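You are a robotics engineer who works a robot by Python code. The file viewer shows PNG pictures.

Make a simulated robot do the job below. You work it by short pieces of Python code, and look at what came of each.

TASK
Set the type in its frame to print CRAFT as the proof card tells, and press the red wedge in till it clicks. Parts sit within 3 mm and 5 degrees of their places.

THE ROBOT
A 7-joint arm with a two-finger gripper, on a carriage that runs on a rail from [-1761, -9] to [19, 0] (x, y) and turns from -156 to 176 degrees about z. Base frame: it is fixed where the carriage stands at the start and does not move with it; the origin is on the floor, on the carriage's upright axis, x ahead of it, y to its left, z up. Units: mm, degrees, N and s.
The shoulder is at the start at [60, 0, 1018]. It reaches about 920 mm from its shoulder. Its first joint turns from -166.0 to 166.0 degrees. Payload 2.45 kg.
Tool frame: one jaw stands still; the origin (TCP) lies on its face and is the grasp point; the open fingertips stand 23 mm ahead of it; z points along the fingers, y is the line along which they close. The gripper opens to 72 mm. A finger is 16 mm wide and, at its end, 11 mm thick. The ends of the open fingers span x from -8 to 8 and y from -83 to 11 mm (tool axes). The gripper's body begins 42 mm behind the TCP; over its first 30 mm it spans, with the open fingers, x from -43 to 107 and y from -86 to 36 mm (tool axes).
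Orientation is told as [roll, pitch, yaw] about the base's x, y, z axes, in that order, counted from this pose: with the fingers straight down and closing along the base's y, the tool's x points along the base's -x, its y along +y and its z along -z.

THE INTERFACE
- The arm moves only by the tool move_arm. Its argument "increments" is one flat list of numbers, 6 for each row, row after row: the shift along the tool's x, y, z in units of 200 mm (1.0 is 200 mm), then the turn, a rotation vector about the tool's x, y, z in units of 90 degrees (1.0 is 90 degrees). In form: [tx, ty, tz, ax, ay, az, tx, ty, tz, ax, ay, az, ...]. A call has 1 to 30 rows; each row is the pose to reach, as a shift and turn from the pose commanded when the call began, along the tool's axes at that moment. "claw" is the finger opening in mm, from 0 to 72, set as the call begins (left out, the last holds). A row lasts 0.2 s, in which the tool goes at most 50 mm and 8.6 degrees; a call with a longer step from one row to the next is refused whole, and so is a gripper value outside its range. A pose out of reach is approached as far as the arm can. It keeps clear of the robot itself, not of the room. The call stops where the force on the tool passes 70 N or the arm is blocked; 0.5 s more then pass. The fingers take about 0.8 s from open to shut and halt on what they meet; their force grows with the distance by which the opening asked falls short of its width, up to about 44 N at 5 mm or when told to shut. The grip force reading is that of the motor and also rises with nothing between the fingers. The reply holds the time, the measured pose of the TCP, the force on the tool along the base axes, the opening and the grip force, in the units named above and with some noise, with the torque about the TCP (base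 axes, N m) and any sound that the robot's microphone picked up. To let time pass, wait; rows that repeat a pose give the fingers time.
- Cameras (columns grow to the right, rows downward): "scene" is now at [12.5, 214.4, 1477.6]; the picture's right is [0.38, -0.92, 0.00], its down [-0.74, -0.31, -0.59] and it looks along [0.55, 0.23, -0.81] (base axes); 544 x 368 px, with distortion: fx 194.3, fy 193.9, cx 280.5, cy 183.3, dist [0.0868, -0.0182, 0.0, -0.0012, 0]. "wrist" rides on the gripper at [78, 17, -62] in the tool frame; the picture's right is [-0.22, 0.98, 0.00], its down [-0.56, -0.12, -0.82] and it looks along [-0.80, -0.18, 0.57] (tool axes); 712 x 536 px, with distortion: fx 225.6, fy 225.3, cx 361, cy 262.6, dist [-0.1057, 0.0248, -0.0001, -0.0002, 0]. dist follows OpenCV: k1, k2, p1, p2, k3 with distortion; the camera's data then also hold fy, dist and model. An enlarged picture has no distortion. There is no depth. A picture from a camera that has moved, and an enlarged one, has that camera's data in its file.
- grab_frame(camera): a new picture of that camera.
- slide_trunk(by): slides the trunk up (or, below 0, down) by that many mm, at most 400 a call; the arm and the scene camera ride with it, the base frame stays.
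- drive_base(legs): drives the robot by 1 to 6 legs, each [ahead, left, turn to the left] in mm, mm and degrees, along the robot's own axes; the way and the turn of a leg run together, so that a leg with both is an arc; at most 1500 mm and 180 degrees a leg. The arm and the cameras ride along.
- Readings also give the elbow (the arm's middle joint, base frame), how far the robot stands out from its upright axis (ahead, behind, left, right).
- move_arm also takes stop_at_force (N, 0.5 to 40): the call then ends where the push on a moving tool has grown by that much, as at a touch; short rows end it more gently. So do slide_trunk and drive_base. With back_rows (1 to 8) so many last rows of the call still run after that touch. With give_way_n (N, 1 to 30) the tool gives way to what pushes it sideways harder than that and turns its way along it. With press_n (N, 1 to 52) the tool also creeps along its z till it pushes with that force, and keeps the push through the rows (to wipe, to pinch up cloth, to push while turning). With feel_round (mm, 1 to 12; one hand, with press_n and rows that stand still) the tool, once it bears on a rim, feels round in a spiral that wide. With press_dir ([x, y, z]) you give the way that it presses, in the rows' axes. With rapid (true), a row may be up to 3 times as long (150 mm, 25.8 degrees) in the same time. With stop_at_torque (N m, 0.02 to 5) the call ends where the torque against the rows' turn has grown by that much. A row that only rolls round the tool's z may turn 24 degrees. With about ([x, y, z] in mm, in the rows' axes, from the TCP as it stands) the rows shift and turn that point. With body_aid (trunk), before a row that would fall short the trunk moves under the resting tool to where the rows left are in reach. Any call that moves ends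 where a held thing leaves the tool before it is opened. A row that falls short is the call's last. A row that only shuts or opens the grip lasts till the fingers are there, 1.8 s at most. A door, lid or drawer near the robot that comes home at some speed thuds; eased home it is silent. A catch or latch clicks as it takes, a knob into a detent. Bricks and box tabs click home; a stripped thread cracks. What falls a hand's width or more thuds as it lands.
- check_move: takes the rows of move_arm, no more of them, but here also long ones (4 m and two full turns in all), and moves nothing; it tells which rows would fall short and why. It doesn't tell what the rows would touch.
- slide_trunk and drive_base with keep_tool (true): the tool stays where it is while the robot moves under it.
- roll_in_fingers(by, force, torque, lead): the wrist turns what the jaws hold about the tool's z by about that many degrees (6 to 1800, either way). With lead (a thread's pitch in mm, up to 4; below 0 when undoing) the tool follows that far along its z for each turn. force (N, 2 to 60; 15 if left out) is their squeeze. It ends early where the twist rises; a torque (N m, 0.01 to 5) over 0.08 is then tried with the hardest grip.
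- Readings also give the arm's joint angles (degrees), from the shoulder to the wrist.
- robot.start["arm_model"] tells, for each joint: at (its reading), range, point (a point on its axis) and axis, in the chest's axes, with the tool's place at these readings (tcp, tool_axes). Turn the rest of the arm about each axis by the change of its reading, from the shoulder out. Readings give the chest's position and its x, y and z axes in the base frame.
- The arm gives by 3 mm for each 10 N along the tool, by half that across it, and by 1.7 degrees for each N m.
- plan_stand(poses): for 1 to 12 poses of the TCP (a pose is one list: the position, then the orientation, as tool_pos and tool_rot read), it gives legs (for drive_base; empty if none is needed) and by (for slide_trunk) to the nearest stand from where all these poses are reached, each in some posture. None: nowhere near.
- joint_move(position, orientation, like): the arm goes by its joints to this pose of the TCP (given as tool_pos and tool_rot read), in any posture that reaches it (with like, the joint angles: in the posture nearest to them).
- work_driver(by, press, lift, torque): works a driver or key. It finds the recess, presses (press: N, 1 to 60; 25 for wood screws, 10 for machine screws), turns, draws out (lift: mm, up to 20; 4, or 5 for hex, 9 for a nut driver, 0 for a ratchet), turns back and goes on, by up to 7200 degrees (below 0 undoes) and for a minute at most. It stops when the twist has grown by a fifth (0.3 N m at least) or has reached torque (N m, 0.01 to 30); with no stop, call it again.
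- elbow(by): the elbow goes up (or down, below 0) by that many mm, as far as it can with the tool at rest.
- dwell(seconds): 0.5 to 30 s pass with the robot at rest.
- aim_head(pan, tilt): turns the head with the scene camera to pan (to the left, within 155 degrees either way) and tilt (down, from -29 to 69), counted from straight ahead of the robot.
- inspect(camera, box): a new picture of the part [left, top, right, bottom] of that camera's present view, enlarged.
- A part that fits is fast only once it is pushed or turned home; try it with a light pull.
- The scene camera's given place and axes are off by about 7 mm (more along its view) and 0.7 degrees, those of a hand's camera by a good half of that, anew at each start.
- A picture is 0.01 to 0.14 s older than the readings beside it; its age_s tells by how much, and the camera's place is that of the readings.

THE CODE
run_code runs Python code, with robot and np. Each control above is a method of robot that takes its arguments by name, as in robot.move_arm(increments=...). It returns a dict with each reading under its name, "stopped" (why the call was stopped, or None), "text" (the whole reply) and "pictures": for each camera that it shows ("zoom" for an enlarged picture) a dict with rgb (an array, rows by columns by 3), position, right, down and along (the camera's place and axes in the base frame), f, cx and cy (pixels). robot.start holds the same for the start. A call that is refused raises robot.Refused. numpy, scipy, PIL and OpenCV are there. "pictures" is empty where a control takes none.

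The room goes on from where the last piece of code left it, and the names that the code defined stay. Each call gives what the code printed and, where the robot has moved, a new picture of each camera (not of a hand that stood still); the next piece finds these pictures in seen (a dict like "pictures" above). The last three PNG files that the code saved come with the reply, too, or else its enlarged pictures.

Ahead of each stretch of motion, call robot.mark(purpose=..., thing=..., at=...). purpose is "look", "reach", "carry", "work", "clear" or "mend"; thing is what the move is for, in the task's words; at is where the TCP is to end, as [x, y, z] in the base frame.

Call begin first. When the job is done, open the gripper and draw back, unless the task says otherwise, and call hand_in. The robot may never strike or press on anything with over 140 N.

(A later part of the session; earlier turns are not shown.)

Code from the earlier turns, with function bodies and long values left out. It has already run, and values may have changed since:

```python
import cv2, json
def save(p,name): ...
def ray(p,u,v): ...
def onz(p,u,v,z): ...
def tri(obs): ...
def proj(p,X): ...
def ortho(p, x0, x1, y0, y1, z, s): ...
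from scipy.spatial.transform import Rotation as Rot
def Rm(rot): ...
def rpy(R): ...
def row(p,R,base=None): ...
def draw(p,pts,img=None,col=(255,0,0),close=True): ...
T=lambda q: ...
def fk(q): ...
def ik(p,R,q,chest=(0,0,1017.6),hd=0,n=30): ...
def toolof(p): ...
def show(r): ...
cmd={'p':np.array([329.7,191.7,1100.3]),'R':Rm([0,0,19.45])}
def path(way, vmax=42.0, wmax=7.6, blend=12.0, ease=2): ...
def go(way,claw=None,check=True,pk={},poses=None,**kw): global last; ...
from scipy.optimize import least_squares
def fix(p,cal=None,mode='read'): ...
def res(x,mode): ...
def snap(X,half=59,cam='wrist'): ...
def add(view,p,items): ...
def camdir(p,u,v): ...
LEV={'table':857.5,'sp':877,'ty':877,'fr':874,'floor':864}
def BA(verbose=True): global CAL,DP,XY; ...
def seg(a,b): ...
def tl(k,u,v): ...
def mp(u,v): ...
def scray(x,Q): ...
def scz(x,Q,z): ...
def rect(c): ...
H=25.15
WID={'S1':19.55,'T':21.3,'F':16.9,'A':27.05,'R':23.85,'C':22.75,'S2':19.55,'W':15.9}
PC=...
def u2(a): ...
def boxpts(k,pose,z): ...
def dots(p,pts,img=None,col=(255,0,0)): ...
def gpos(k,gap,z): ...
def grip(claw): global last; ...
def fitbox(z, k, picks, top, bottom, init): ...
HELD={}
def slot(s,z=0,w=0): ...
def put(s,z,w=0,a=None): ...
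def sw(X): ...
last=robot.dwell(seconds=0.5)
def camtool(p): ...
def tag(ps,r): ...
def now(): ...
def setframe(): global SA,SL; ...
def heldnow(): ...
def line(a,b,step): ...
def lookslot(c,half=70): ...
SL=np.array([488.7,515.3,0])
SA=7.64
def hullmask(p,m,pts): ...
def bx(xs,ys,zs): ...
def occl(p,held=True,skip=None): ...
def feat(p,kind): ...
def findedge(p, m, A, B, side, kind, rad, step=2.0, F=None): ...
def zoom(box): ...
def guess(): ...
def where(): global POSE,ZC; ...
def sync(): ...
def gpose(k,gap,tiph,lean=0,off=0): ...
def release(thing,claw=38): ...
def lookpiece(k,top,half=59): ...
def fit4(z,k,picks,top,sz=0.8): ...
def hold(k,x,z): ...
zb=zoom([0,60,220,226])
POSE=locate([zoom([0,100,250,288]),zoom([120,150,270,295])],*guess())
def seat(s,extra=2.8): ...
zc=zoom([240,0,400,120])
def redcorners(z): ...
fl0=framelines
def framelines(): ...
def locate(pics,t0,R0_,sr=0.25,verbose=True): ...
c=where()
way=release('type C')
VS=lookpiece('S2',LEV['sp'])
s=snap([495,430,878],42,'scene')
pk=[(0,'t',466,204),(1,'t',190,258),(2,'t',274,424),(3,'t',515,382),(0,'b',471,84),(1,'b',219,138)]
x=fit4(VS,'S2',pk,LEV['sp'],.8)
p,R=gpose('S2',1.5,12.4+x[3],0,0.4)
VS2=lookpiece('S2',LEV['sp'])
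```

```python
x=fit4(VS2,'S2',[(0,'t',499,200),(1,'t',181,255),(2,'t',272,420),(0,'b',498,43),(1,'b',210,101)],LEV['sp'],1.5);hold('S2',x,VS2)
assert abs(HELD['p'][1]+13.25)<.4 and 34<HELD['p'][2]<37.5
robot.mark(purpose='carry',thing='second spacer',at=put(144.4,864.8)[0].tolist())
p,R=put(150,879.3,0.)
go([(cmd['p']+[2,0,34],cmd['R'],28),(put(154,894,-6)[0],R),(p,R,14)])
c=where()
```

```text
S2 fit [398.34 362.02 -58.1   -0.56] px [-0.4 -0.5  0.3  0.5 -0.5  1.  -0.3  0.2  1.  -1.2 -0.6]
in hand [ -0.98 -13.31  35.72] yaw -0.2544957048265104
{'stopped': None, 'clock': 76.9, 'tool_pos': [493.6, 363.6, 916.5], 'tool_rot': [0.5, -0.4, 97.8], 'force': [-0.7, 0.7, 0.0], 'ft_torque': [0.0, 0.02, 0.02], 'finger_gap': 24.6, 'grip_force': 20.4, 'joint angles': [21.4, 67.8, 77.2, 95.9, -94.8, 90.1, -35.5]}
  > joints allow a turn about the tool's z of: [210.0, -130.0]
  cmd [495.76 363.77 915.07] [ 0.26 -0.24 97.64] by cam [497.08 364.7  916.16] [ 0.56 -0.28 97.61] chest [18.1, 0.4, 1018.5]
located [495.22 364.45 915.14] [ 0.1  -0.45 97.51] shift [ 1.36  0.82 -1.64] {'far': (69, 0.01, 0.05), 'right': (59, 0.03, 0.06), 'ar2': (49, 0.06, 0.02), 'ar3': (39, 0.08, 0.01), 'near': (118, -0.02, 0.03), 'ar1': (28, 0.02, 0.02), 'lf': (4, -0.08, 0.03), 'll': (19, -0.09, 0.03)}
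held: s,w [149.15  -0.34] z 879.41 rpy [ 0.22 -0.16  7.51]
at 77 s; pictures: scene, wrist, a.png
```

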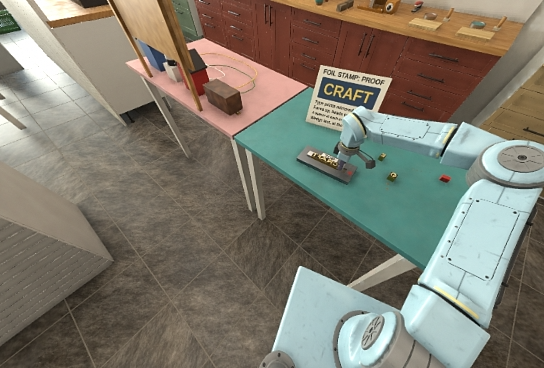

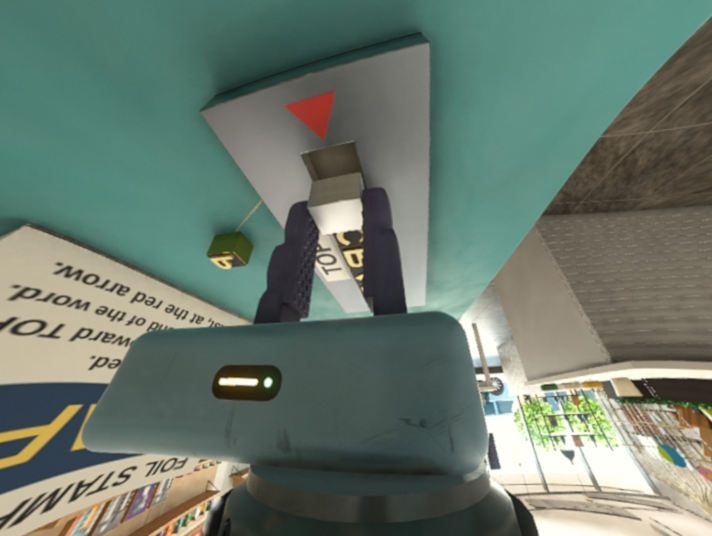

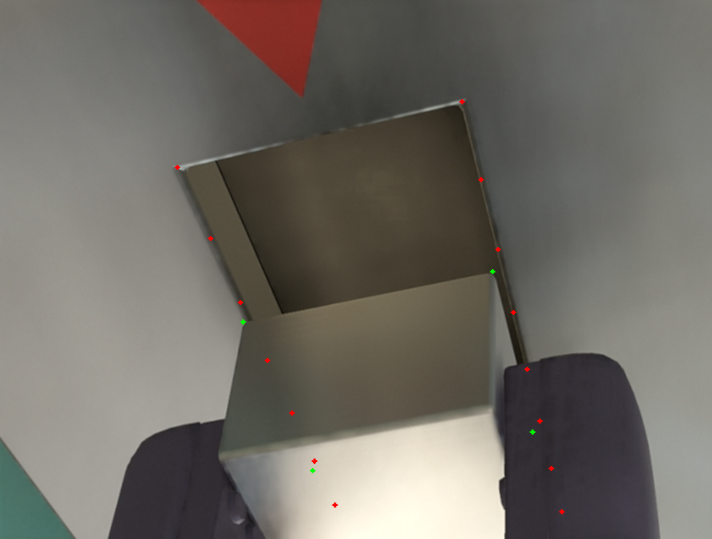

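```python
def seat(s,extra=2.8):
    sync();c=POSE[0]+POSE[1]@HELD['p']
    a=put(s+extra,min(c[2],LEV['fr']+2.0),0.25);b=put(s+0.6,LEV['floor']+1.6,0.25);e=put(s,LEV['floor']-0.35,0.25)
    go(None,poses=[a]+line(a,b,2.7)+[e],stop_at_force=5);return where()
c=seat(143.8,3.2)
```

```text
{'stopped': None, 'clock': 78.8, 'tool_pos': [494.2, 367.9, 901.5], 'tool_rot': [0.5, -0.3, 97.9], 'force': [-3.5, -0.5, 0.9], 'ft_torque': [-0.02, 0.05, -0.02], 'finger_gap': 24.6, 'grip_force': 19.8, 'joint angles': [20.6, 69.0, 76.0, 95.7, -95.3, 88.9, -34.8]}
  > joints allow a turn about the tool's z of: [210.0, -130.0]
  cmd [495.19 369.95 900.22] [ 0.26 -0.24 97.64] by cam [496.76 368.79 902.49] [ 0.64 -0.18 97.72] chest [17.8, 0.3, 1018.5]
located [495.71 367.67 901.08] [ 0.22 -0.38 97.65] shift [ 1.71 -0.16 -1.36] {'far': (55, 0.03, 0.05), 'right': (58, 0.02, 0.05), 'ar2': (55, 0.07, 0.01), 'ar3': (40, 0.08, 0.01), 'near': (102, -0.02, 0.04), 'ar1': (31, 0.04, 0.02), 'lf': (4, -0.06, 0.02), 'll': (18, -0.03, 0.03)}
held: s,w [146.04   0.49] z 865.32 rpy [ 0.14 -0.04  7.65]
at 79 s; pictures: scene, wrist, a.png
```

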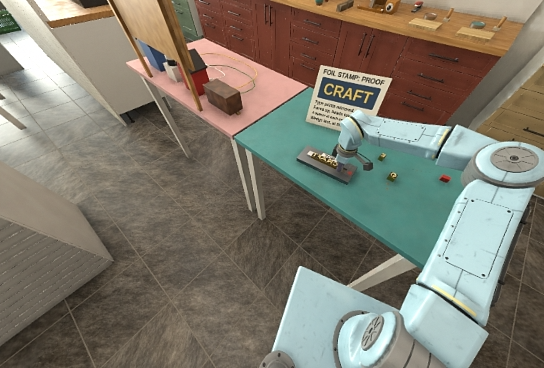

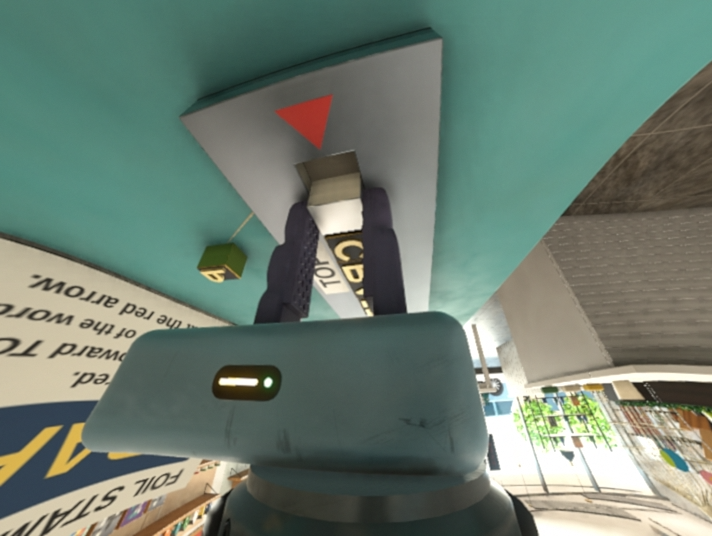

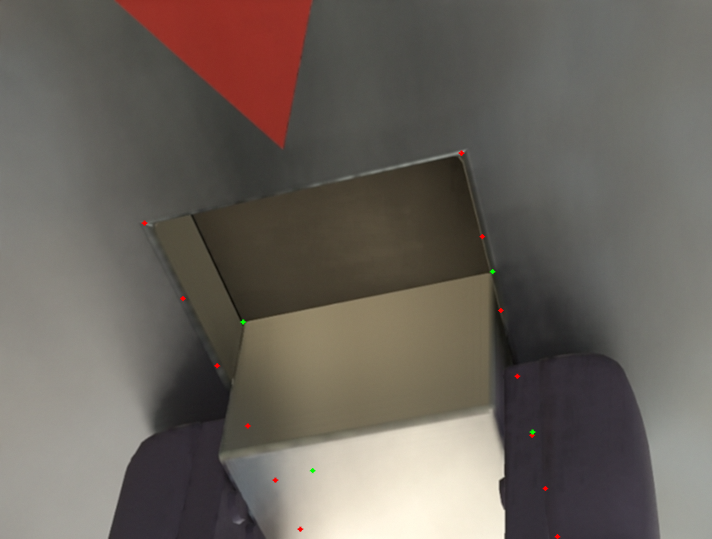

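```python
go(None,poses=[(cmd['p']-1.7*u2(SA-90)-0.8*u2(SA),cmd['R'])],stop_at_force=6);c=where()
s=snap([500,400,878],42,'scene');save(s,'b.png')
```

```text
{'stopped': None, 'clock': 79.4, 'tool_pos': [493.8, 368.6, 902.9], 'tool_rot': [0.4, -0.3, 97.8], 'force': [-1.4, 0.0, -0.2], 'ft_torque': [-0.01, 0.08, -0.06], 'finger_gap': 24.6, 'grip_force': 19.9, 'joint angles': [20.4, 69.0, 76.0, 95.5, -95.3, 88.9, -34.7]}
  > joints allow a turn about the tool's z of: [210.0, -130.0]
  cmd [494.17 371.52 900.22] [ 0.26 -0.24 97.64] by cam [497.76 370.57 901.3 ] [ 0.54 -0.17 97.58] chest [18.0, 0.3, 1018.5]
located [495.44 369.2  900.98] [ 0.17 -0.38 97.61] shift [ 1.14  0.13 -1.57] {'far': (54, 0.03, 0.04), 'right': (57, 0.03, 0.05), 'ar1': (31, 0.04, 0.02), 'ar2': (53, 0.06, 0.01), 'ar3': (41, 0.09, 0.01), 'near': (101, -0.02, 0.04), 'lf': (3, -0.05, 0.03), 'll': (18, -0.03, 0.02)}
held: s,w [144.49   0.46] z 865.23 rpy [ 0.14 -0.08  7.61]
at 79 s; pictures: scene, wrist, a.png, b.png
```

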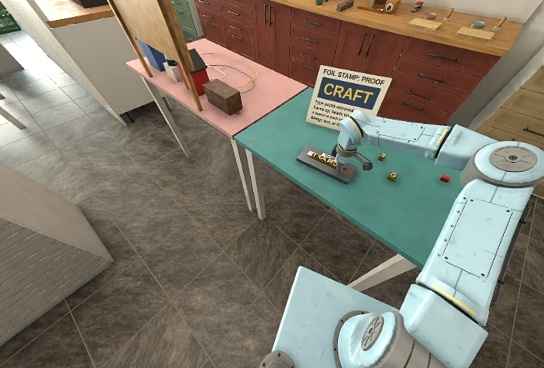

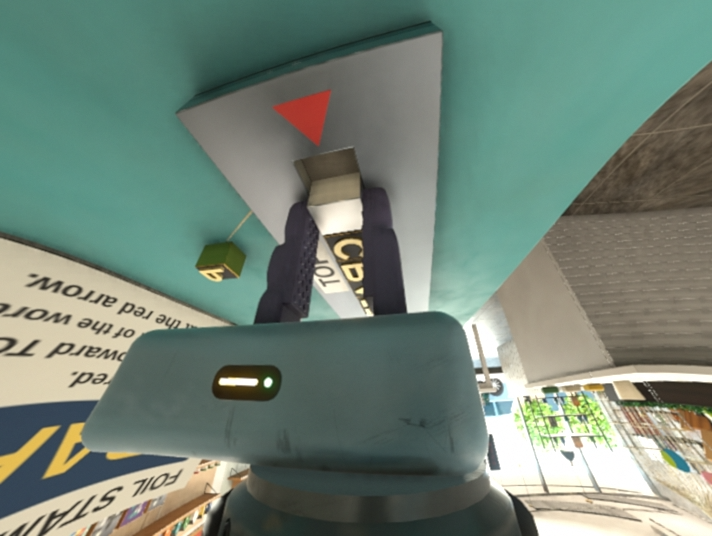

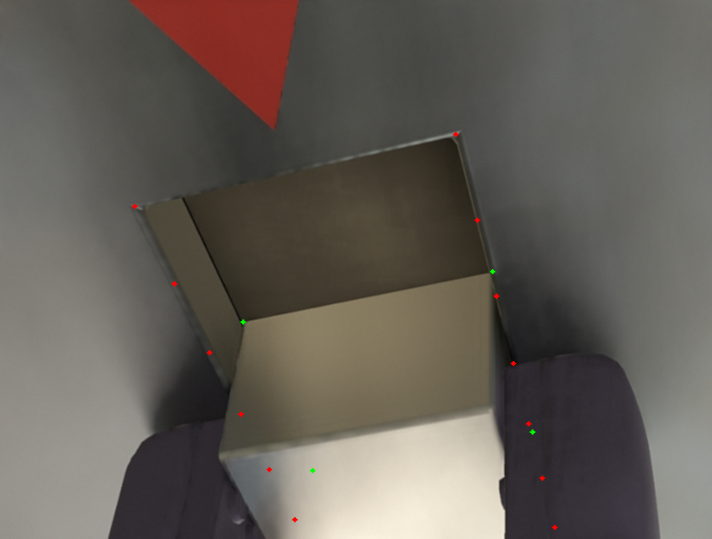

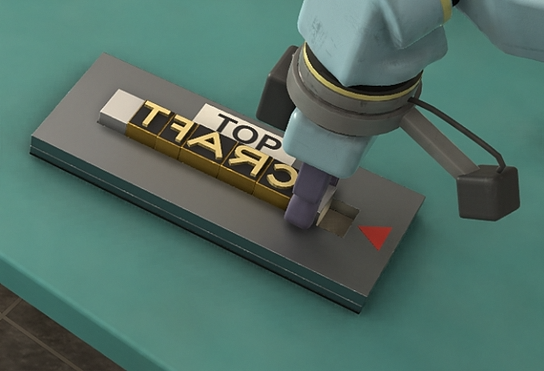

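```python
way=release('second spacer')
p,R=gpose('W',5,32,0,1.0)
robot.mark(purpose='reach',thing='red wedge',at=gpose('W',1.5,11.8,0,1.0)[0].tolist())
go(way+[(p+[-5,8,12],R),(p,R,15)])
LEV['w']=875.5
VW=lookpiece('W',LEV['w'])
s=snap([495,430,878],42,'scene');save(s,'b.png');print(last['elbow'])
```

```text
{'stopped': None, 'clock': 79.9, 'tool_pos': [493.6, 368.9, 903.0], 'tool_rot': [0.6, -0.3, 97.8], 'force': [-3.0, -2.2, -0.4], 'ft_torque': [-0.05, 0.06, 0.01], 'finger_gap': 38.5, 'grip_force': 0.1, 'joint angles': [20.3, 68.9, 75.9, 95.4, -95.2, 89.0, -34.8]}
  > mean force: [-2.61, -1.57, 0.11]
  > joints allow a turn about the tool's z of: [210.0, -130.0]
{'stopped': None, 'clock': 83.8, 'tool_pos': [729.1, 68.3, 914.1], 'tool_rot': [-0.3, 0.1, 3.8], 'force': [-0.2, -0.2, -0.8], 'ft_torque': [-0.04, 0.0, 0.04], 'finger_gap': 38.5, 'grip_force': 0.0, 'joint angles': [41.6, 71.6, 69.1, 63.7, -93.6, 97.0, 2.8]}
  > joints allow a turn about the tool's z of: [170.0, -170.0]
  cmd [729.07  68.07 912.5 ] [0.  0.  3.7] by cam [728.63  66.93 914.22] [-0.22  0.17  3.71] chest [17.1, 0.4, 1015.9]
guess [728.45  69.13 914.59] [-0.31  0.09  3.83] minus cmd [-0.62  1.06  2.09]
[[484.0, 209.0], [213.0, 260.0], [279.0, 393.0], [524.0, 351.0], [489.0, 94.0], [240.0, 146.0]]
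[447.4, -93.4, 1129.7]
at 84 s; pictures: scene, wrist, a.png, b.png
```

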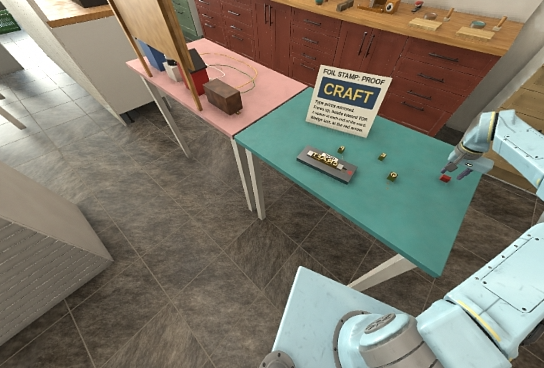

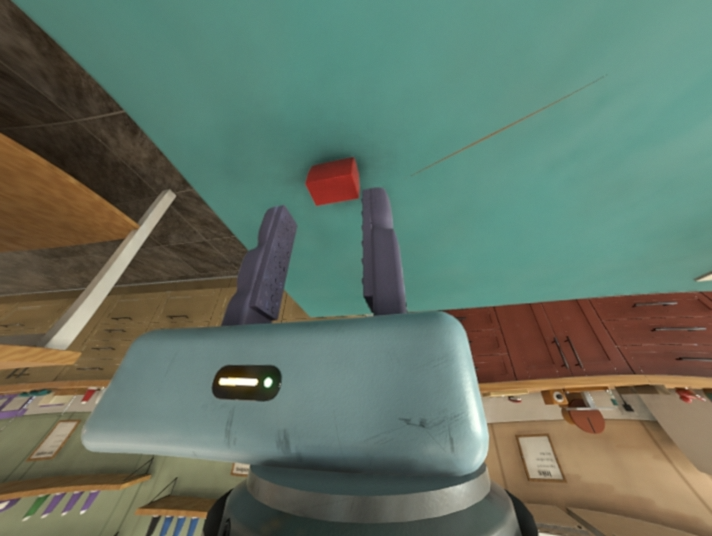

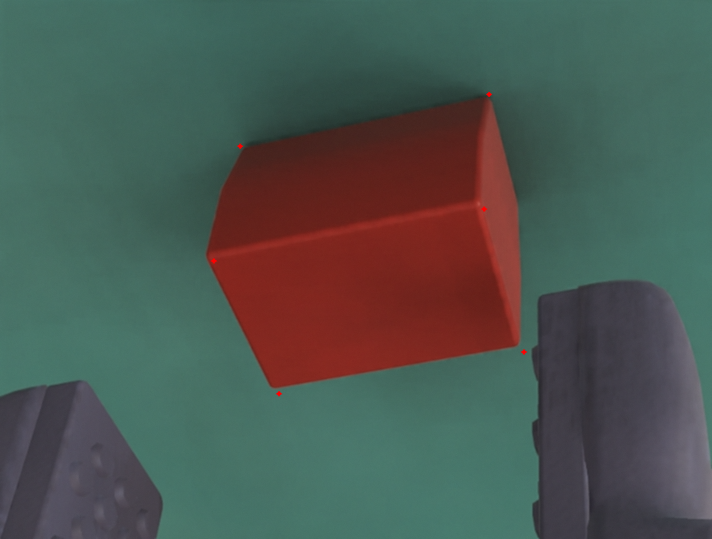

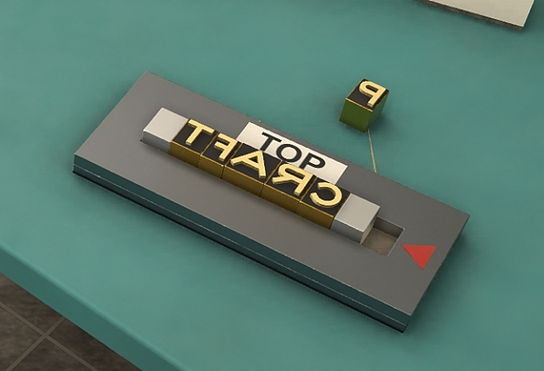

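```python
pk=[(0,'t',479,201),(1,'t',205,256),(2,'t',273,389),(3,'t',520,346)]
x=fit4(VW,'W',pk,LEV['w'],10)
p=fix(VW)
for dz in(-1,0,1,2):
    print(dz,rect([onz(p,u,v,LEV['w']+dz)[:2] for i,l,u,v in pk]))
def onplane(p,u,v,P,n):
    o,d=ray(p,u,v);return o+d*((P-o)@n)/(d@n)
c0=np.array([x[0],x[1],LEV['w']+x[3]]);a=u2(x[2]);b=u2(x[2]-90)
for nm,u,v,sg in(('bot head',245,147,1),('knee head',223,186,1),('bot foot',490,96,-1),('knee foot',482,135,-1),('bot far foot',519,203,-1)):
    X=onplane(p,u,v,c0+sg*a*H/2,a)-c0;print(nm,X@b,X[2])
for zt in(856,857.5):print([((onz(p,u,v,zt)-c0)@b,(onz(p,u,v,zt)-c0)@a) for u,v in((245,147),(490,96))])
s=snap([731,50,868],14,'scene');save(s,'a.png')
```

```text
W fit [729.97  50.44 -85.97   0.77] px [-0.6 -0.1  0.4 -0.8  0.   0.8  0.1  0.2  0.1]
-1 (array([731.28,  49.96]), array([25.72, 16.02, 25.56, 16.14]), array([ -85.84,    4.43,   93.88, -176.16]))
0 (array([730.54,  50.23]), array([25.47, 15.86, 25.3 , 15.98]), array([ -85.84,    4.43,   93.88, -176.16]))
1 (array([729.79,  50.5 ]), array([25.21, 15.7 , 25.05, 15.82]), array([ -85.84,    4.43,   93.88, -176.16]))
2 (array([729.04,  50.78]), array([24.96, 15.54, 24.79, 15.66]), array([ -85.84,    4.43,   93.88, -176.16]))
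bot head 5.707925996019784 -20.276029721517716
knee head 7.768801432507481 -10.669790545510068
bot foot 5.751055182578133 -19.952498031591517
knee foot 7.795565511059218 -10.137403258979589
bot far foot -6.537234139330991 -20.733050675954473
[(np.float64(5.71149651729821), np.float64(12.572586586053141)), (np.float64(5.57537731525268), np.float64(-12.523460896346045))]
[(np.float64(6.540867500709035), np.float64(12.01199183183942)), (np.float64(6.406466468512948), np.float64(-12.767279828506789))]
at 84 s; pictures: a.png
```

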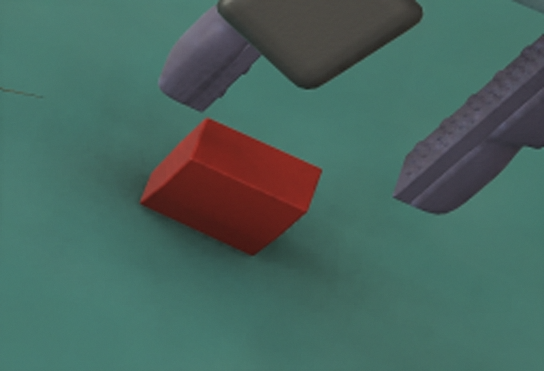

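```python
WID['W']=15.8;LEV['w']=LEV['table']+20.3
cmd['R']=VW['tR'].copy();PC['W']=list(x[:3]);cmd['p']=cmd['p']+[0,0,1.5]
p,R=gpose('W',1.5,12.8,0,0.6)
go([(p,R,12)]);grip(19)
VW2=lookpiece('W',LEV['w'])
```

```text
{'stopped': None, 'clock': 84.6, 'tool_pos': [727.5, 65.5, 894.0], 'tool_rot': [-0.3, 0.1, 3.8], 'force': [-0.4, -0.2, -0.1], 'ft_torque': [-0.01, 0.0, -0.02], 'finger_gap': 38.5, 'grip_force': 0.0, 'joint angles': [42.1, 73.0, 68.5, 64.9, -93.7, 94.7, 4.2]}
  > joints allow a turn about the tool's z of: [170.0, -170.0]
  cmd [728.38  64.44 893.3 ] [0.   0.   4.03] by cam [728.83  62.83 893.86] [-0.24  0.29  3.8 ] chest [17.1, 0.3, 1015.9]
{'stopped': None, 'clock': 85.8, 'tool_pos': [727.5, 65.4, 893.9], 'tool_rot': [-0.3, 0.1, 3.8], 'force': [-0.6, -0.3, 0.5], 'ft_torque': [0.0, -0.02, 0.02], 'finger_gap': 23.9, 'grip_force': 42.6, 'joint angles': [42.1, 73.0, 68.5, 64.9, -93.7, 94.6, 4.2]}
  > mean force: [-0.08, 0.23, 0.05]
  > joints allow a turn about the tool's z of: [170.0, -170.0]
guess [727.71  65.64 894.32] [-0.31  0.14  3.87] minus cmd [-0.67  1.2   1.02]
[[499.0, 232.0], [187.0, 286.0], [262.0, 418.0], [541.0, 376.0], [502.0, 69.0], [221.0, 124.0]]
at 86 s; pictures: scene, wrist, a.png
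```

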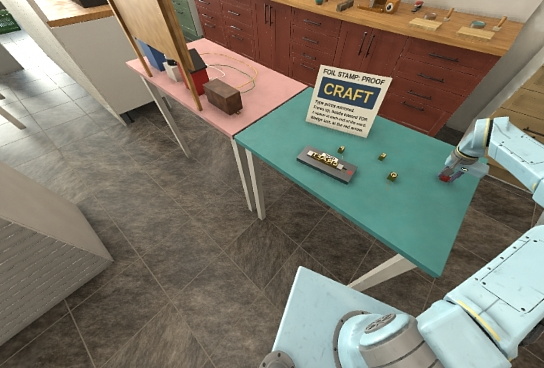

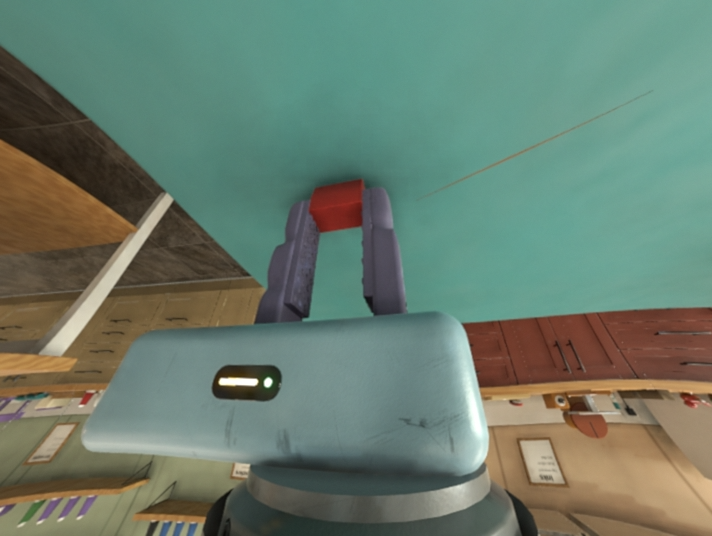

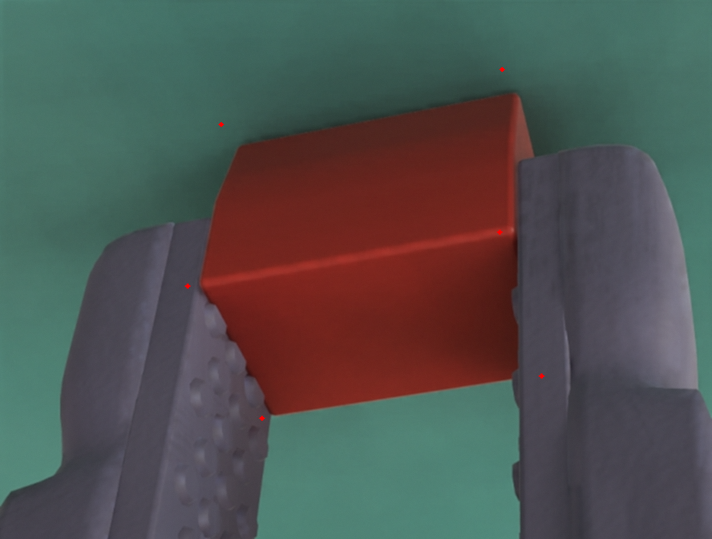

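```python
x=fit4(VW2,'W',[(0,'t',515,228),(1,'t',200,282),(2,'t',273,416)],LEV['w'],1.);hold('W',x,VW2)
assert abs(HELD['p'][1]+13.0)<.6 and 34<HELD['p'][2]<37.5
robot.mark(purpose='carry',thing='red wedge',at=put(163.6,877)[0].tolist())
p,R=put(166,888,0.)
go([(cmd['p']+[-3,3,42],cmd['R'],28),(put(173,900,5)[0],R),(p,R,14)])
c=where()
```

```text
W fit [729.52  51.69 -86.05   0.32] px [-0.   0.1 -0.1  0.2  0.1 -0.4  0.5]
in hand [ -0.36 -12.61  35.55] yaw 0.07309064498741691
{'stopped': None, 'clock': 89.8, 'tool_pos': [495.9, 350.1, 922.7], 'tool_rot': [0.0, 0.2, 97.4], 'force': [0.9, -0.9, 0.2], 'ft_torque': [0.0, 0.03, 0.02], 'finger_gap': 23.9, 'grip_force': 42.4, 'joint angles': [23.2, 66.7, 77.6, 97.4, -94.7, 90.5, -35.7]}
  > joints allow a turn about the tool's z of: [210.0, -130.0]
  cmd [498.12 348.8  923.48] [-0.31  0.14 97.64] by cam [499.11 350.97 922.05] [ 0.01  0.31 97.28] chest [16.3, 0.7, 1017.5]
located [497.05 350.43 921.69] [-0.3   0.13 97.25] shift [ 1.03  0.4  -1.12] {'far': (67, 0.01, 0.08), 'right': (66, 0.0, 0.07), 'ar2': (53, 0.08, 0.02), 'ar3': (40, 0.03, 0.02), 'near': (117, -0.02, 0.03), 'ar1': (40, 0.03, 0.02), 'lf': (11, -0.11, 0.03), 'll': (19, -0.1, 0.02)}
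held: s,w [164.33  -0.85] z 886.21 rpy [0.01 0.02 7.25]
at 90 s; pictures: scene, wrist, a.png
```

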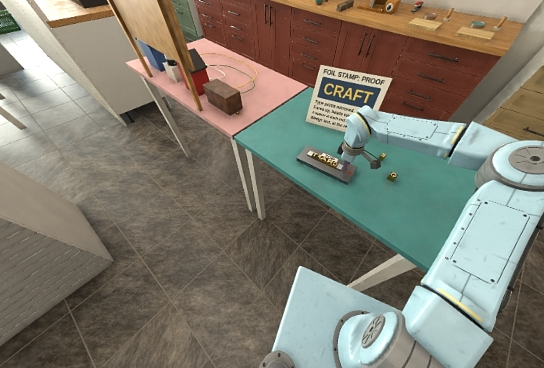

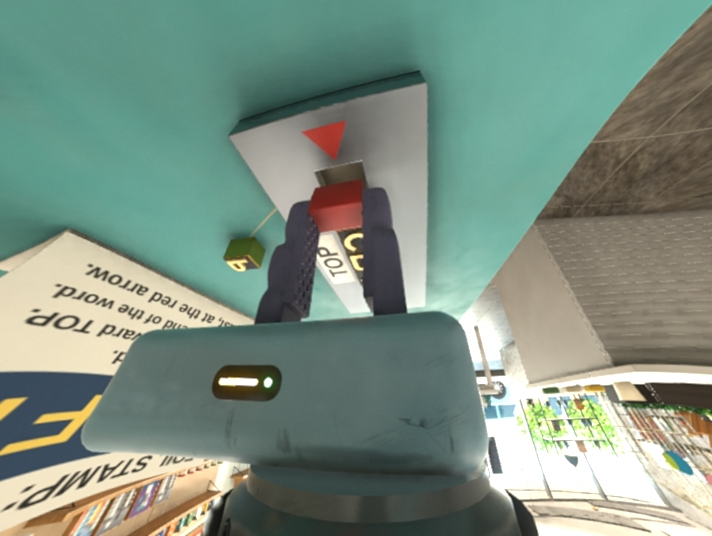

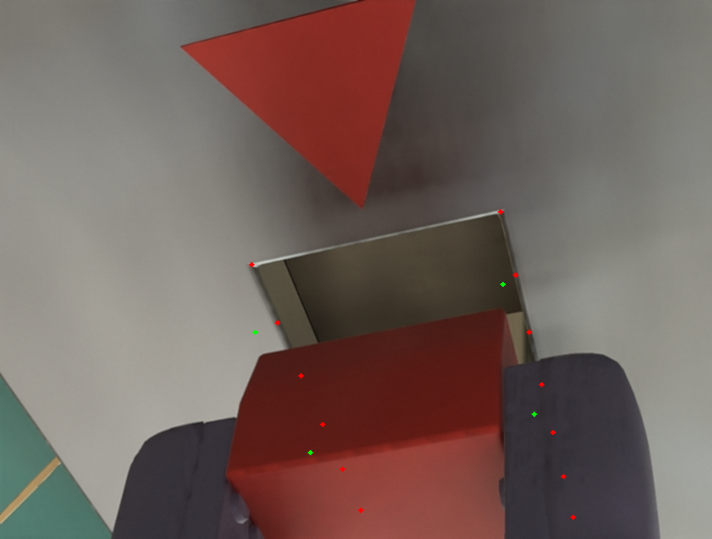

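```python
sync();a=put(163.7,876.3,0)
go(None,poses=line((cmd['p'],cmd['R']),a,3.4),stop_at_force=5);c=where()
if not last['stopped'] and abs(sw(c)[1])<1.0 and abs(sw(c)[0]-163.7)<1.5:
    robot.mark(purpose='work',thing='red wedge',at=put(163.7,864.8)[0].tolist())
    d=(a[0]-POSE[0])*[.7,.7,0]
    a=(a[0]+d-[0,0,.3],a[1]);b=(a[0]-[0,0,11.4],a[1])
    go(None,poses=[a]+line(a,b,2.3),stop_at_force=6);c=where()
```

```text
{'stopped': None, 'clock': 91.0, 'tool_pos': [496.8, 351.5, 914.3], 'tool_rot': [-0.1, 0.2, 97.9], 'force': [0.1, 0.1, 0.0], 'ft_torque': [0.01, -0.02, 0.03], 'finger_gap': 23.9, 'grip_force': 42.7, 'joint angles': [23.0, 67.3, 76.9, 97.4, -95.1, 89.7, -35.8]}
  > joints allow a turn about the tool's z of: [210.0, -130.0]
  cmd [497.81 351.08 911.78] [-0.31  0.14 97.64] by cam [500.15 352.26 914.55] [ 0.06  0.3  97.72] chest [16.3, 0.7, 1017.5]
located [498.51 350.84 913.38] [-0.29  0.13 97.75] shift [ 1.52 -0.52 -1.48] {'far': (58, 0.05, 0.08), 'right': (71, -0.01, 0.06), 'ar2': (53, 0.11, 0.03), 'ar3': (54, 0.02, 0.02), 'near': (106, -0.01, 0.04), 'ar1': (42, 0.06, 0.02), 'lf': (11, -0.11, 0.02), 'll': (19, -0.05, 0.02), 'lr': (1, -0.36, 0.0)}
held: s,w [164.01   0.64] z 877.9 rpy [0.01 0.03 7.75]
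{'stopped': None, 'clock': 92.5, 'tool_pos': [496.4, 351.5, 903.2], 'tool_rot': [0.1, 0.4, 97.8], 'force': [-1.5, -2.2, 0.2], 'ft_torque': [-0.03, 0.01, 0.02], 'finger_gap': 23.9, 'grip_force': 42.7, 'joint angles': [22.6, 68.2, 76.0, 97.6, -95.5, 88.8, -34.9]}
  > joints allow a turn about the tool's z of: [210.0, -130.0]
  cmd [497.32 351.25 900.08] [-0.31  0.14 97.64] by cam [500.48 351.88 902.61] [ 0.26  0.42 97.62] chest [16.2, 0.6, 1017.5]
located [497.96 351.45 901.48] [-0.07  0.25 97.69] shift [ 1.    0.28 -1.87] {'far': (40, 0.07, 0.07), 'right': (81, -0.04, 0.05), 'ar2': (41, 0.14, 0.02), 'ar3': (56, 0.0, 0.02), 'near': (91, -0.0, 0.03), 'ar1': (32, 0.08, 0.02), 'lf': (11, -0.05, 0.02), 'll': (18, -0.01, 0.03)}
held: s,w [163.41   0.04] z 865.94 rpy [-0.12  0.25  7.69]
at 93 s; pictures: scene, wrist, a.png
```

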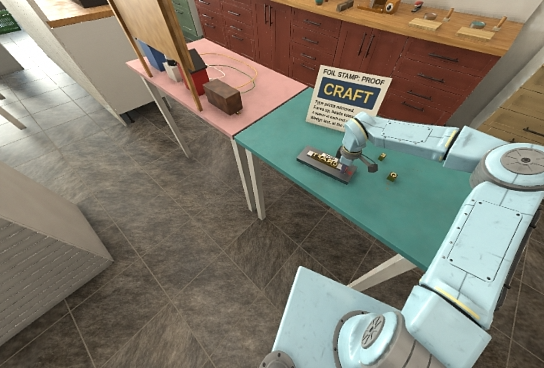

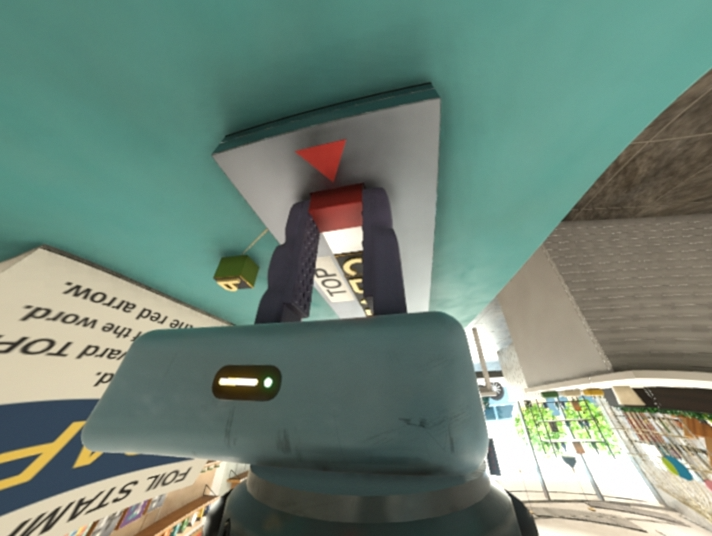

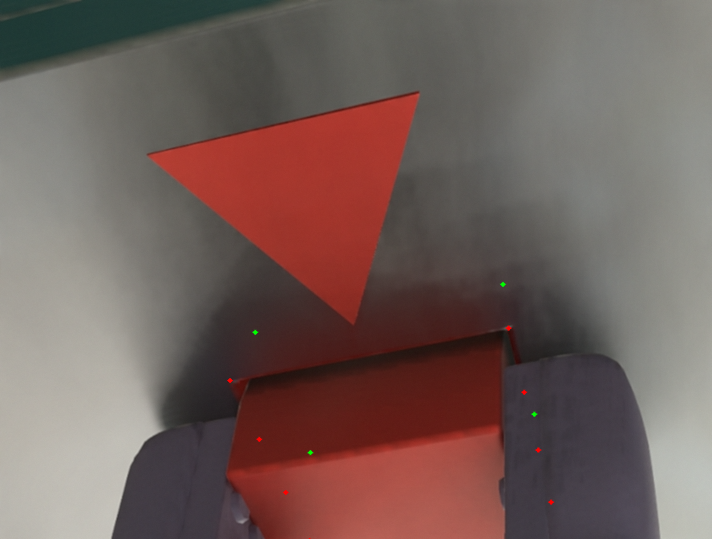

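```python
robot.mark(purpose='work',thing='red wedge',at=put(163.9,864.8)[0].tolist())
PRE=(cmd['p']+0.5*u2(SA-90)-0.1*u2(SA),cmd['R'].copy())
go(None,poses=[(PRE[0]-[0,0,d],PRE[1]) for d in(1.5,3,4.5,6,7.5,8.5)],stop_at_force=30);print(last['text']);c=where()
```

```text
{'stopped': None, 'clock': 93.9, 'tool_pos': [495.7, 349.6, 901.6], 'tool_rot': [-0.2, 0.4, 97.8], 'force': [0.2, -5.3, 18.6], 'ft_torque': [-0.21, 0.02, 0.05], 'finger_gap': 23.9, 'grip_force': 43.1, 'joint angles': [22.6, 68.2, 75.7, 97.8, -95.6, 88.4, -34.6]}
  > joints allow a turn about the tool's z of: [210.0, -130.0]
  > heard: snap
  cmd [497.29 350.74 891.58] [-0.31  0.14 97.64] by cam [499.89 351.67 900.27] [-0.14  0.49 97.65] chest [15.7, 0.0, 1018.0]
clock: 93.9
tool_pos: [495.7, 349.6, 901.6]
tool_rot: [-0.2, 0.4, 97.8]
force: [0.2, -5.3, 18.6]
ft_torque: [-0.21, 0.02, 0.05]
finger_gap: 23.9
grip_force: 43.1
joint angles: [22.6, 68.2, 75.7, 97.8, -95.6, 88.4, -34.6]
elbow: [453.0, 37.9, 1158.9]
joints allow a turn about the tool's z of: [210.0, -130.0]
trunk travel left (down, up): [-500.0, 90.0]
robot x, y, heading: [19.5, 0.1, 19.4]
stands out: [649.0, 1917.0, 770.0, 218.0]
chest position: [15.7, 0.0, 1018.0]
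chest axes: [[0.9425, 0.3342, 0.001], [-0.3342, 0.9425, 0.0006], [-0.0007, -0.0009, 1.0]]
head pan, tilt: [22.4, 53.6]
heard: snap
located [497.5  350.48 900.34] [-0.31  0.3  97.71] shift [ 1.19  0.36 -1.03] {'far': (37, 0.07, 0.06), 'right': (86, -0.04, 0.06), 'ar2': (35, 0.14, 0.02), 'ar3': (56, -0.01, 0.02), 'near': (89, -0.0, 0.04), 'ar1': (28, 0.08, 0.02), 'lf': (11, -0.05, 0.02), 'll': (18, -0.0, 0.02)}
held: s,w [164.34  -0.39] z 864.86 rpy [-0.16  0.    7.71]
at 94 s; pictures: scene, wrist, a.png
```

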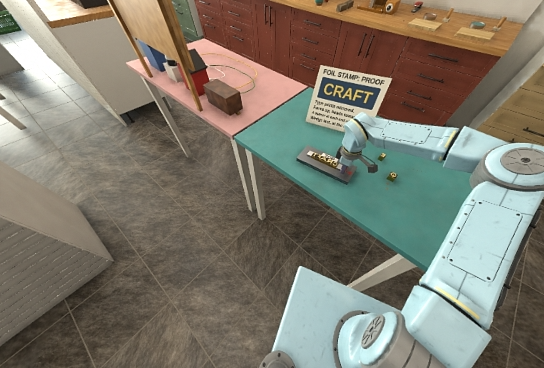

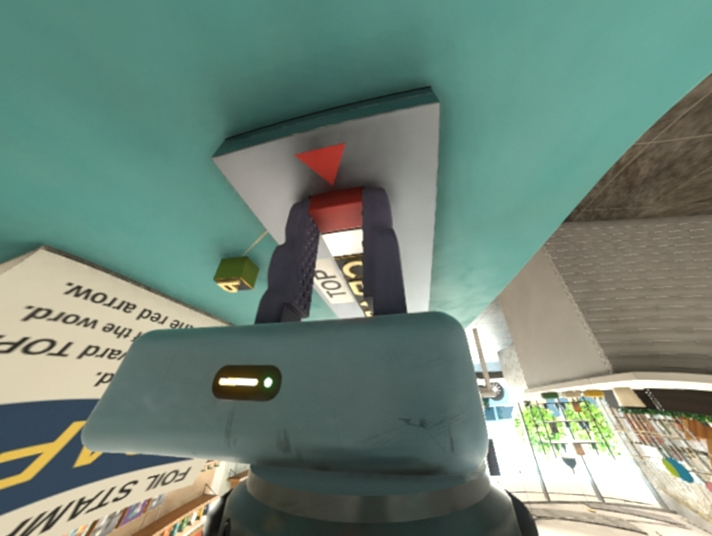

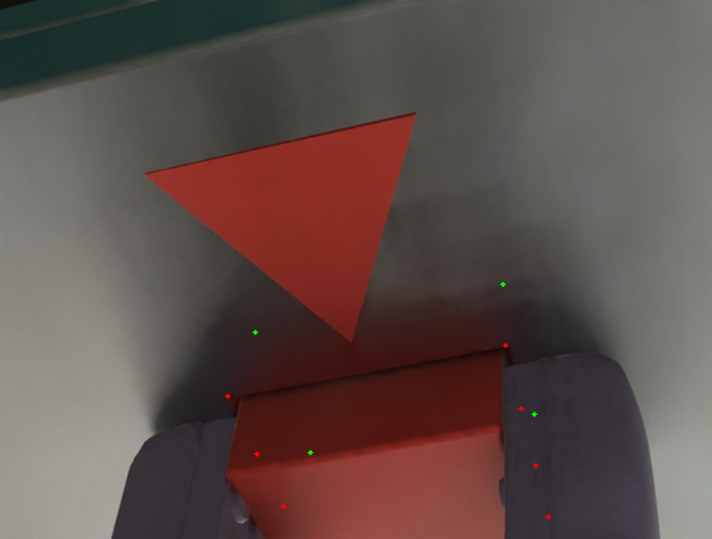

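```python
robot.mark(purpose='work',thing='red wedge',at=(PRE[0]+[0,0,1]).tolist())
go(None,poses=[(PRE[0]+[0,0,d],PRE[1]) for d in(-4,-1,0.9,0.9,0.9)]);c=where()
```

```text
{'stopped': None, 'clock': 95.0, 'tool_pos': [495.8, 349.7, 901.7], 'tool_rot': [0.2, 0.3, 97.9], 'force': [-1.4, -1.7, -4.0], 'ft_torque': [-0.07, 0.03, -0.02], 'finger_gap': 23.9, 'grip_force': 42.5, 'joint angles': [22.8, 68.5, 76.4, 97.8, -96.0, 89.2, -35.0]}
  > mean force: [-2.28, -1.95, -4.45]
  > joints allow a turn about the tool's z of: [210.0, -130.0]
  cmd [497.29 350.74 900.98] [-0.31  0.14 97.64] by cam [499.85 351.48 901.67] [ 0.22  0.54 97.77] chest [15.9, 1.6, 1015.9]
located [497.67 350.49 900.42] [-0.04  0.3  97.76] shift [ 1.33  0.42 -1.71] {'far': (36, 0.07, 0.06), 'right': (85, -0.05, 0.05), 'ar2': (35, 0.15, 0.02), 'ar3': (56, -0.01, 0.02), 'near': (91, -0.0, 0.04), 'ar1': (28, 0.07, 0.02), 'lf': (10, -0.05, 0.02), 'll': (18, 0.01, 0.03)}
held: s,w [164.34  -0.39] z 864.88 rpy [-0.16  0.28  7.76]
at 95 s; pictures: scene, wrist, a.png
```

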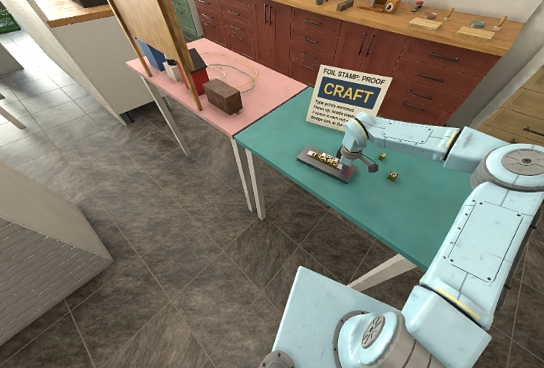

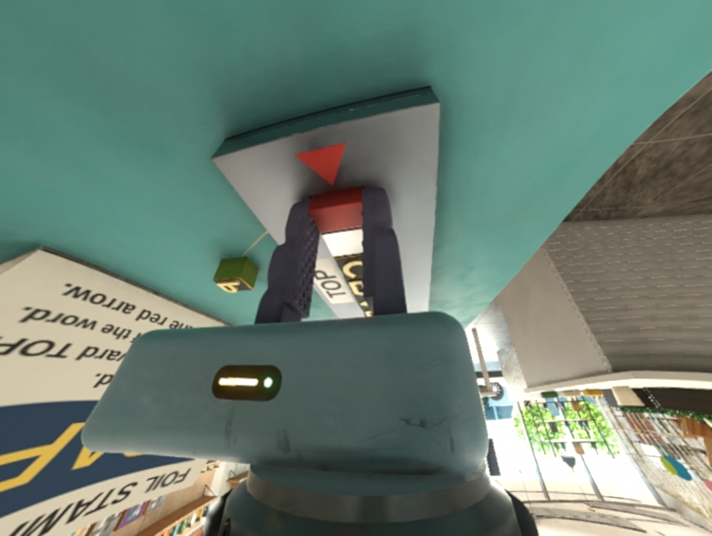

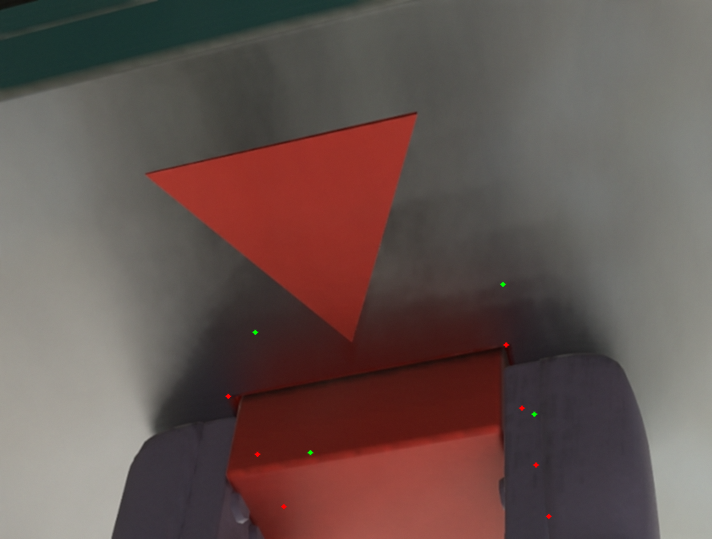

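```python
way=release('red wedge',44)
robot.mark(purpose='clear',thing='red wedge',at=[470,280,1020])
go(way+[([470,280,1020],cmd['R'])])
s=snap([500,430,878],38,'scene');save(s,'a.png')
def frameview(p,z,k=5):
    ss=np.arange(-35,210,1/k);ww=np.arange(55,-55,-1/k);Sg,Wg=np.meshgrid(ss,ww)
    P=SL+Sg.reshape(-1,1)*u2(SA-90)+Wg.reshape(-1,1)*u2(SA)+[0,0,z]
    uv=proj(p,P).reshape(len(ww),len(ss),2).astype(np.float32);return cv2.remap(p['rgb'],uv[...,0],uv[...,1],cv2.INTER_CUBIC)
o=frameview(s,885);save(np.vstack([o,o[:,::-1]]),'b.png')
save(snap([640,320,878],70,'scene'),'c.png')
```

```text
{'stopped': None, 'clock': 96.0, 'tool_pos': [495.3, 349.7, 901.7], 'tool_rot': [0.2, 0.5, 97.9], 'force': [-2.1, -2.6, -0.2], 'ft_torque': [-0.05, 0.03, -0.03], 'finger_gap': 44.1, 'grip_force': 0.0, 'joint angles': [22.7, 68.4, 76.3, 97.7, -95.8, 89.3, -35.1]}
  > mean force: [-2.45, -1.93, 0.11]
  > joints allow a turn about the tool's z of: [210.0, -130.0]
{'stopped': None, 'clock': 97.7, 'tool_pos': [469.6, 278.9, 1022.8], 'tool_rot': [-0.3, 0.1, 97.8], 'force': [-0.8, 0.1, 0.2], 'ft_torque': [-0.02, 0.03, -0.01], 'finger_gap': 44.1, 'grip_force': 0.0, 'joint angles': [36.1, 56.2, 87.8, 105.3, -86.8, 95.7, -41.7]}
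  > joints allow a turn about the tool's z of: [360.0, -130.0]
  > heard: pop
  cmd [ 470.  280. 1020.] [-0.04  0.3  97.76] by cam [ 472.64  279.95 1021.17] [-0.15  0.26 97.82] chest [15.8, 1.7, 1016.1]
at 98 s; pictures: scene, wrist, a.png, b.png, c.png
```

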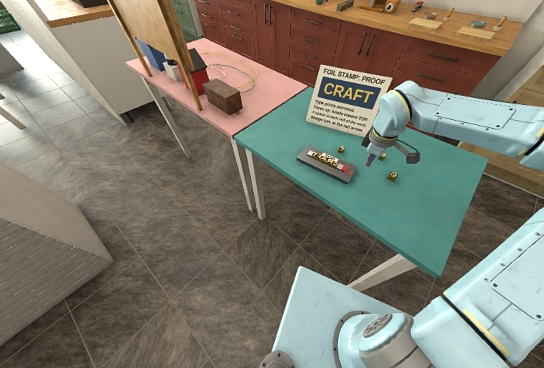

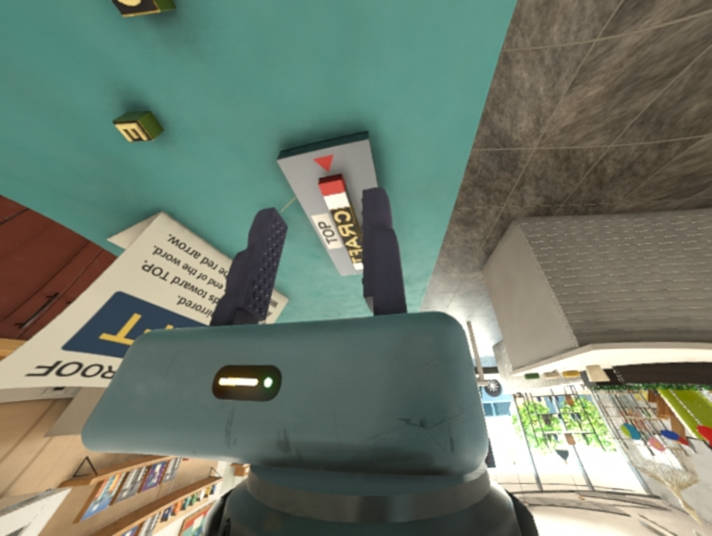

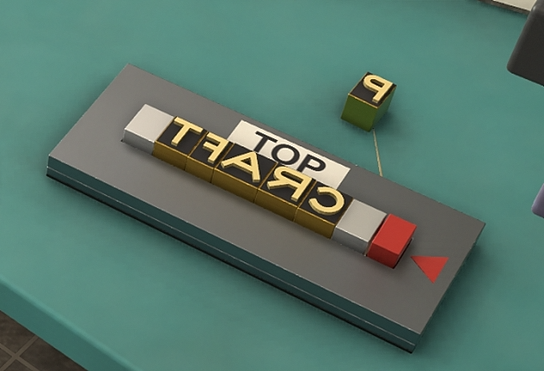

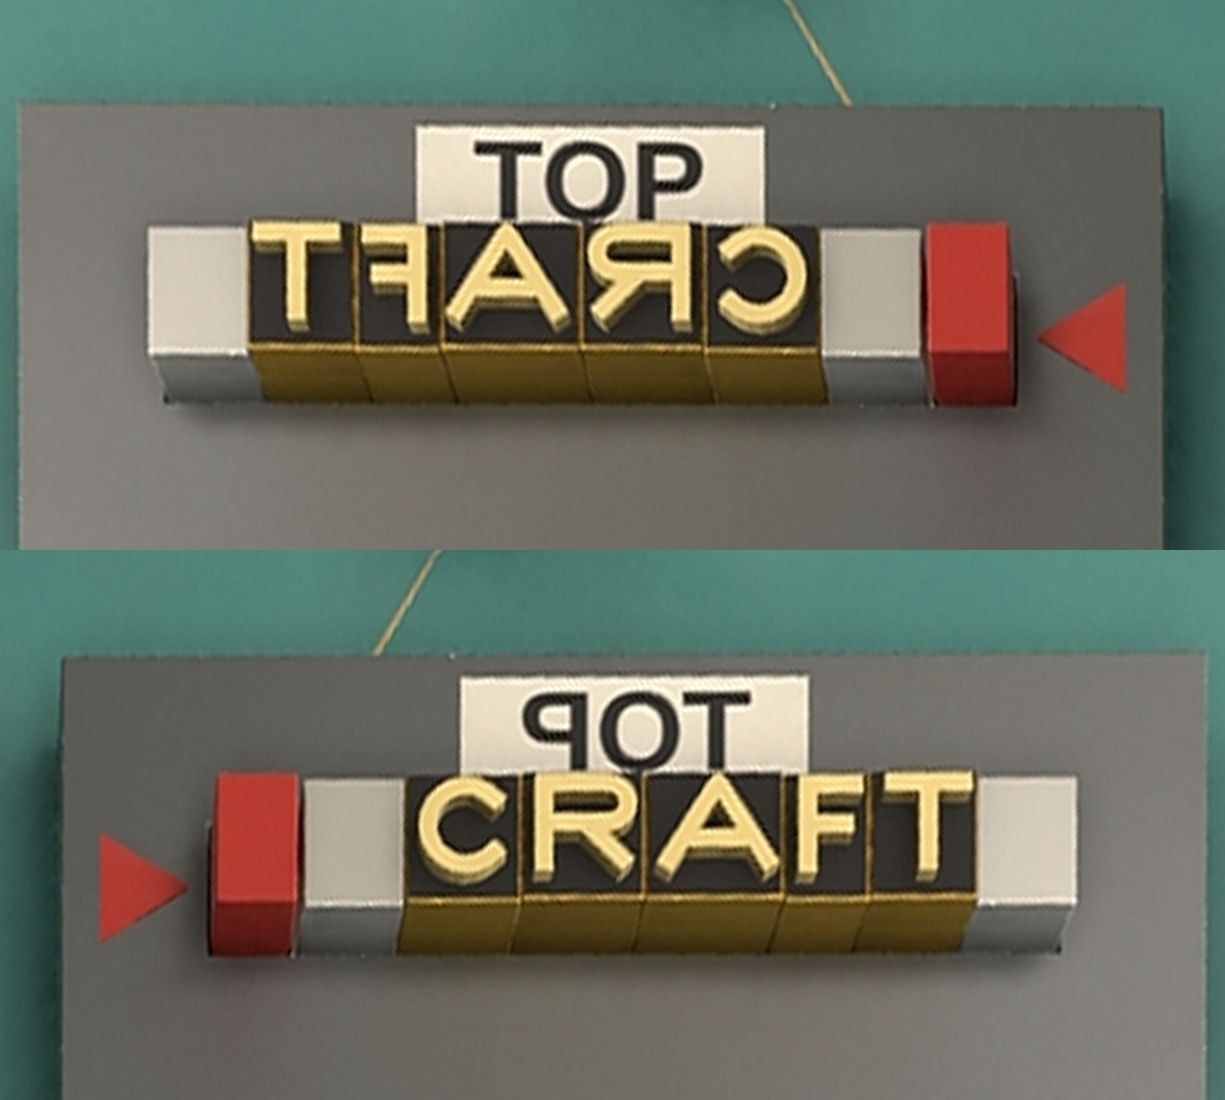

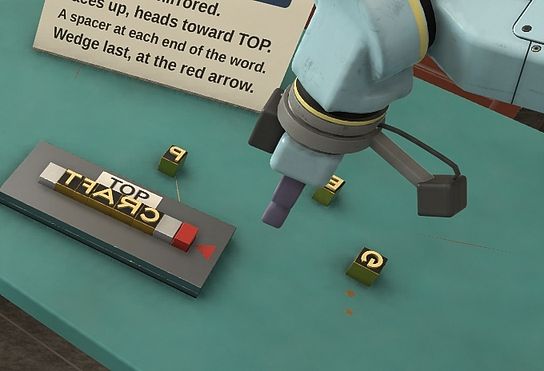

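```python
PC['W']=list(slot(164.2,0,-0.2)[:2])+[SA];DZ=LEV['floor']-LEV['table']
p,R=gpose('W',5,33+DZ,0,0.8)
robot.mark(purpose='mend',thing='red wedge',at=gpose('W',0.6,12.8+DZ,0,0.8)[0].tolist())
go([(p+[-2,-6,12],R),(p,R,15)],claw=40)
where()
pts=boxpts('W',PC['W'],LEV['floor']+20.3);save(dots(fix(ZC),pts),'a.png');print(np.round(proj(fix(ZC),pts)))
```

```text
{'stopped': None, 'clock': 99.1, 'tool_pos': [492.6, 347.7, 923.6], 'tool_rot': [-0.2, 0.1, 97.8], 'force': [-0.2, 0.5, -1.1], 'ft_torque': [0.01, -0.01, -0.03], 'finger_gap': 40.0, 'grip_force': 0.0, 'joint angles': [23.5, 66.1, 77.4, 98.4, -94.1, 89.7, -35.4]}
  > joints allow a turn about the tool's z of: [210.0, -130.0]
  cmd [493.02 349.4  920.8 ] [ 0.    0.   97.64] by cam [494.84 349.77 923.41] [-0.09  0.22 97.69] chest [17.1, 0.9, 1018.2]
located [493.37 348.48 921.77] [-0.32  0.07 97.79] shift [ 1.13  0.27 -2.17] {'far': (87, -0.04, 0.08), 'right': (70, -0.02, 0.05), 'ar2': (45, 0.1, 0.02), 'ar3': (53, 0.03, 0.02), 'near': (115, -0.01, 0.05), 'ar1': (32, -0.01, 0.02), 'lf': (33, -0.12, 0.02), 'll': (19, -0.14, 0.03), 'lr': (18, -0.28, 0.03)}
[[460. 298.]
 [220. 344.]
 [277. 461.]
 [495. 424.]]
at 99 s; pictures: scene, wrist, a.png
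```

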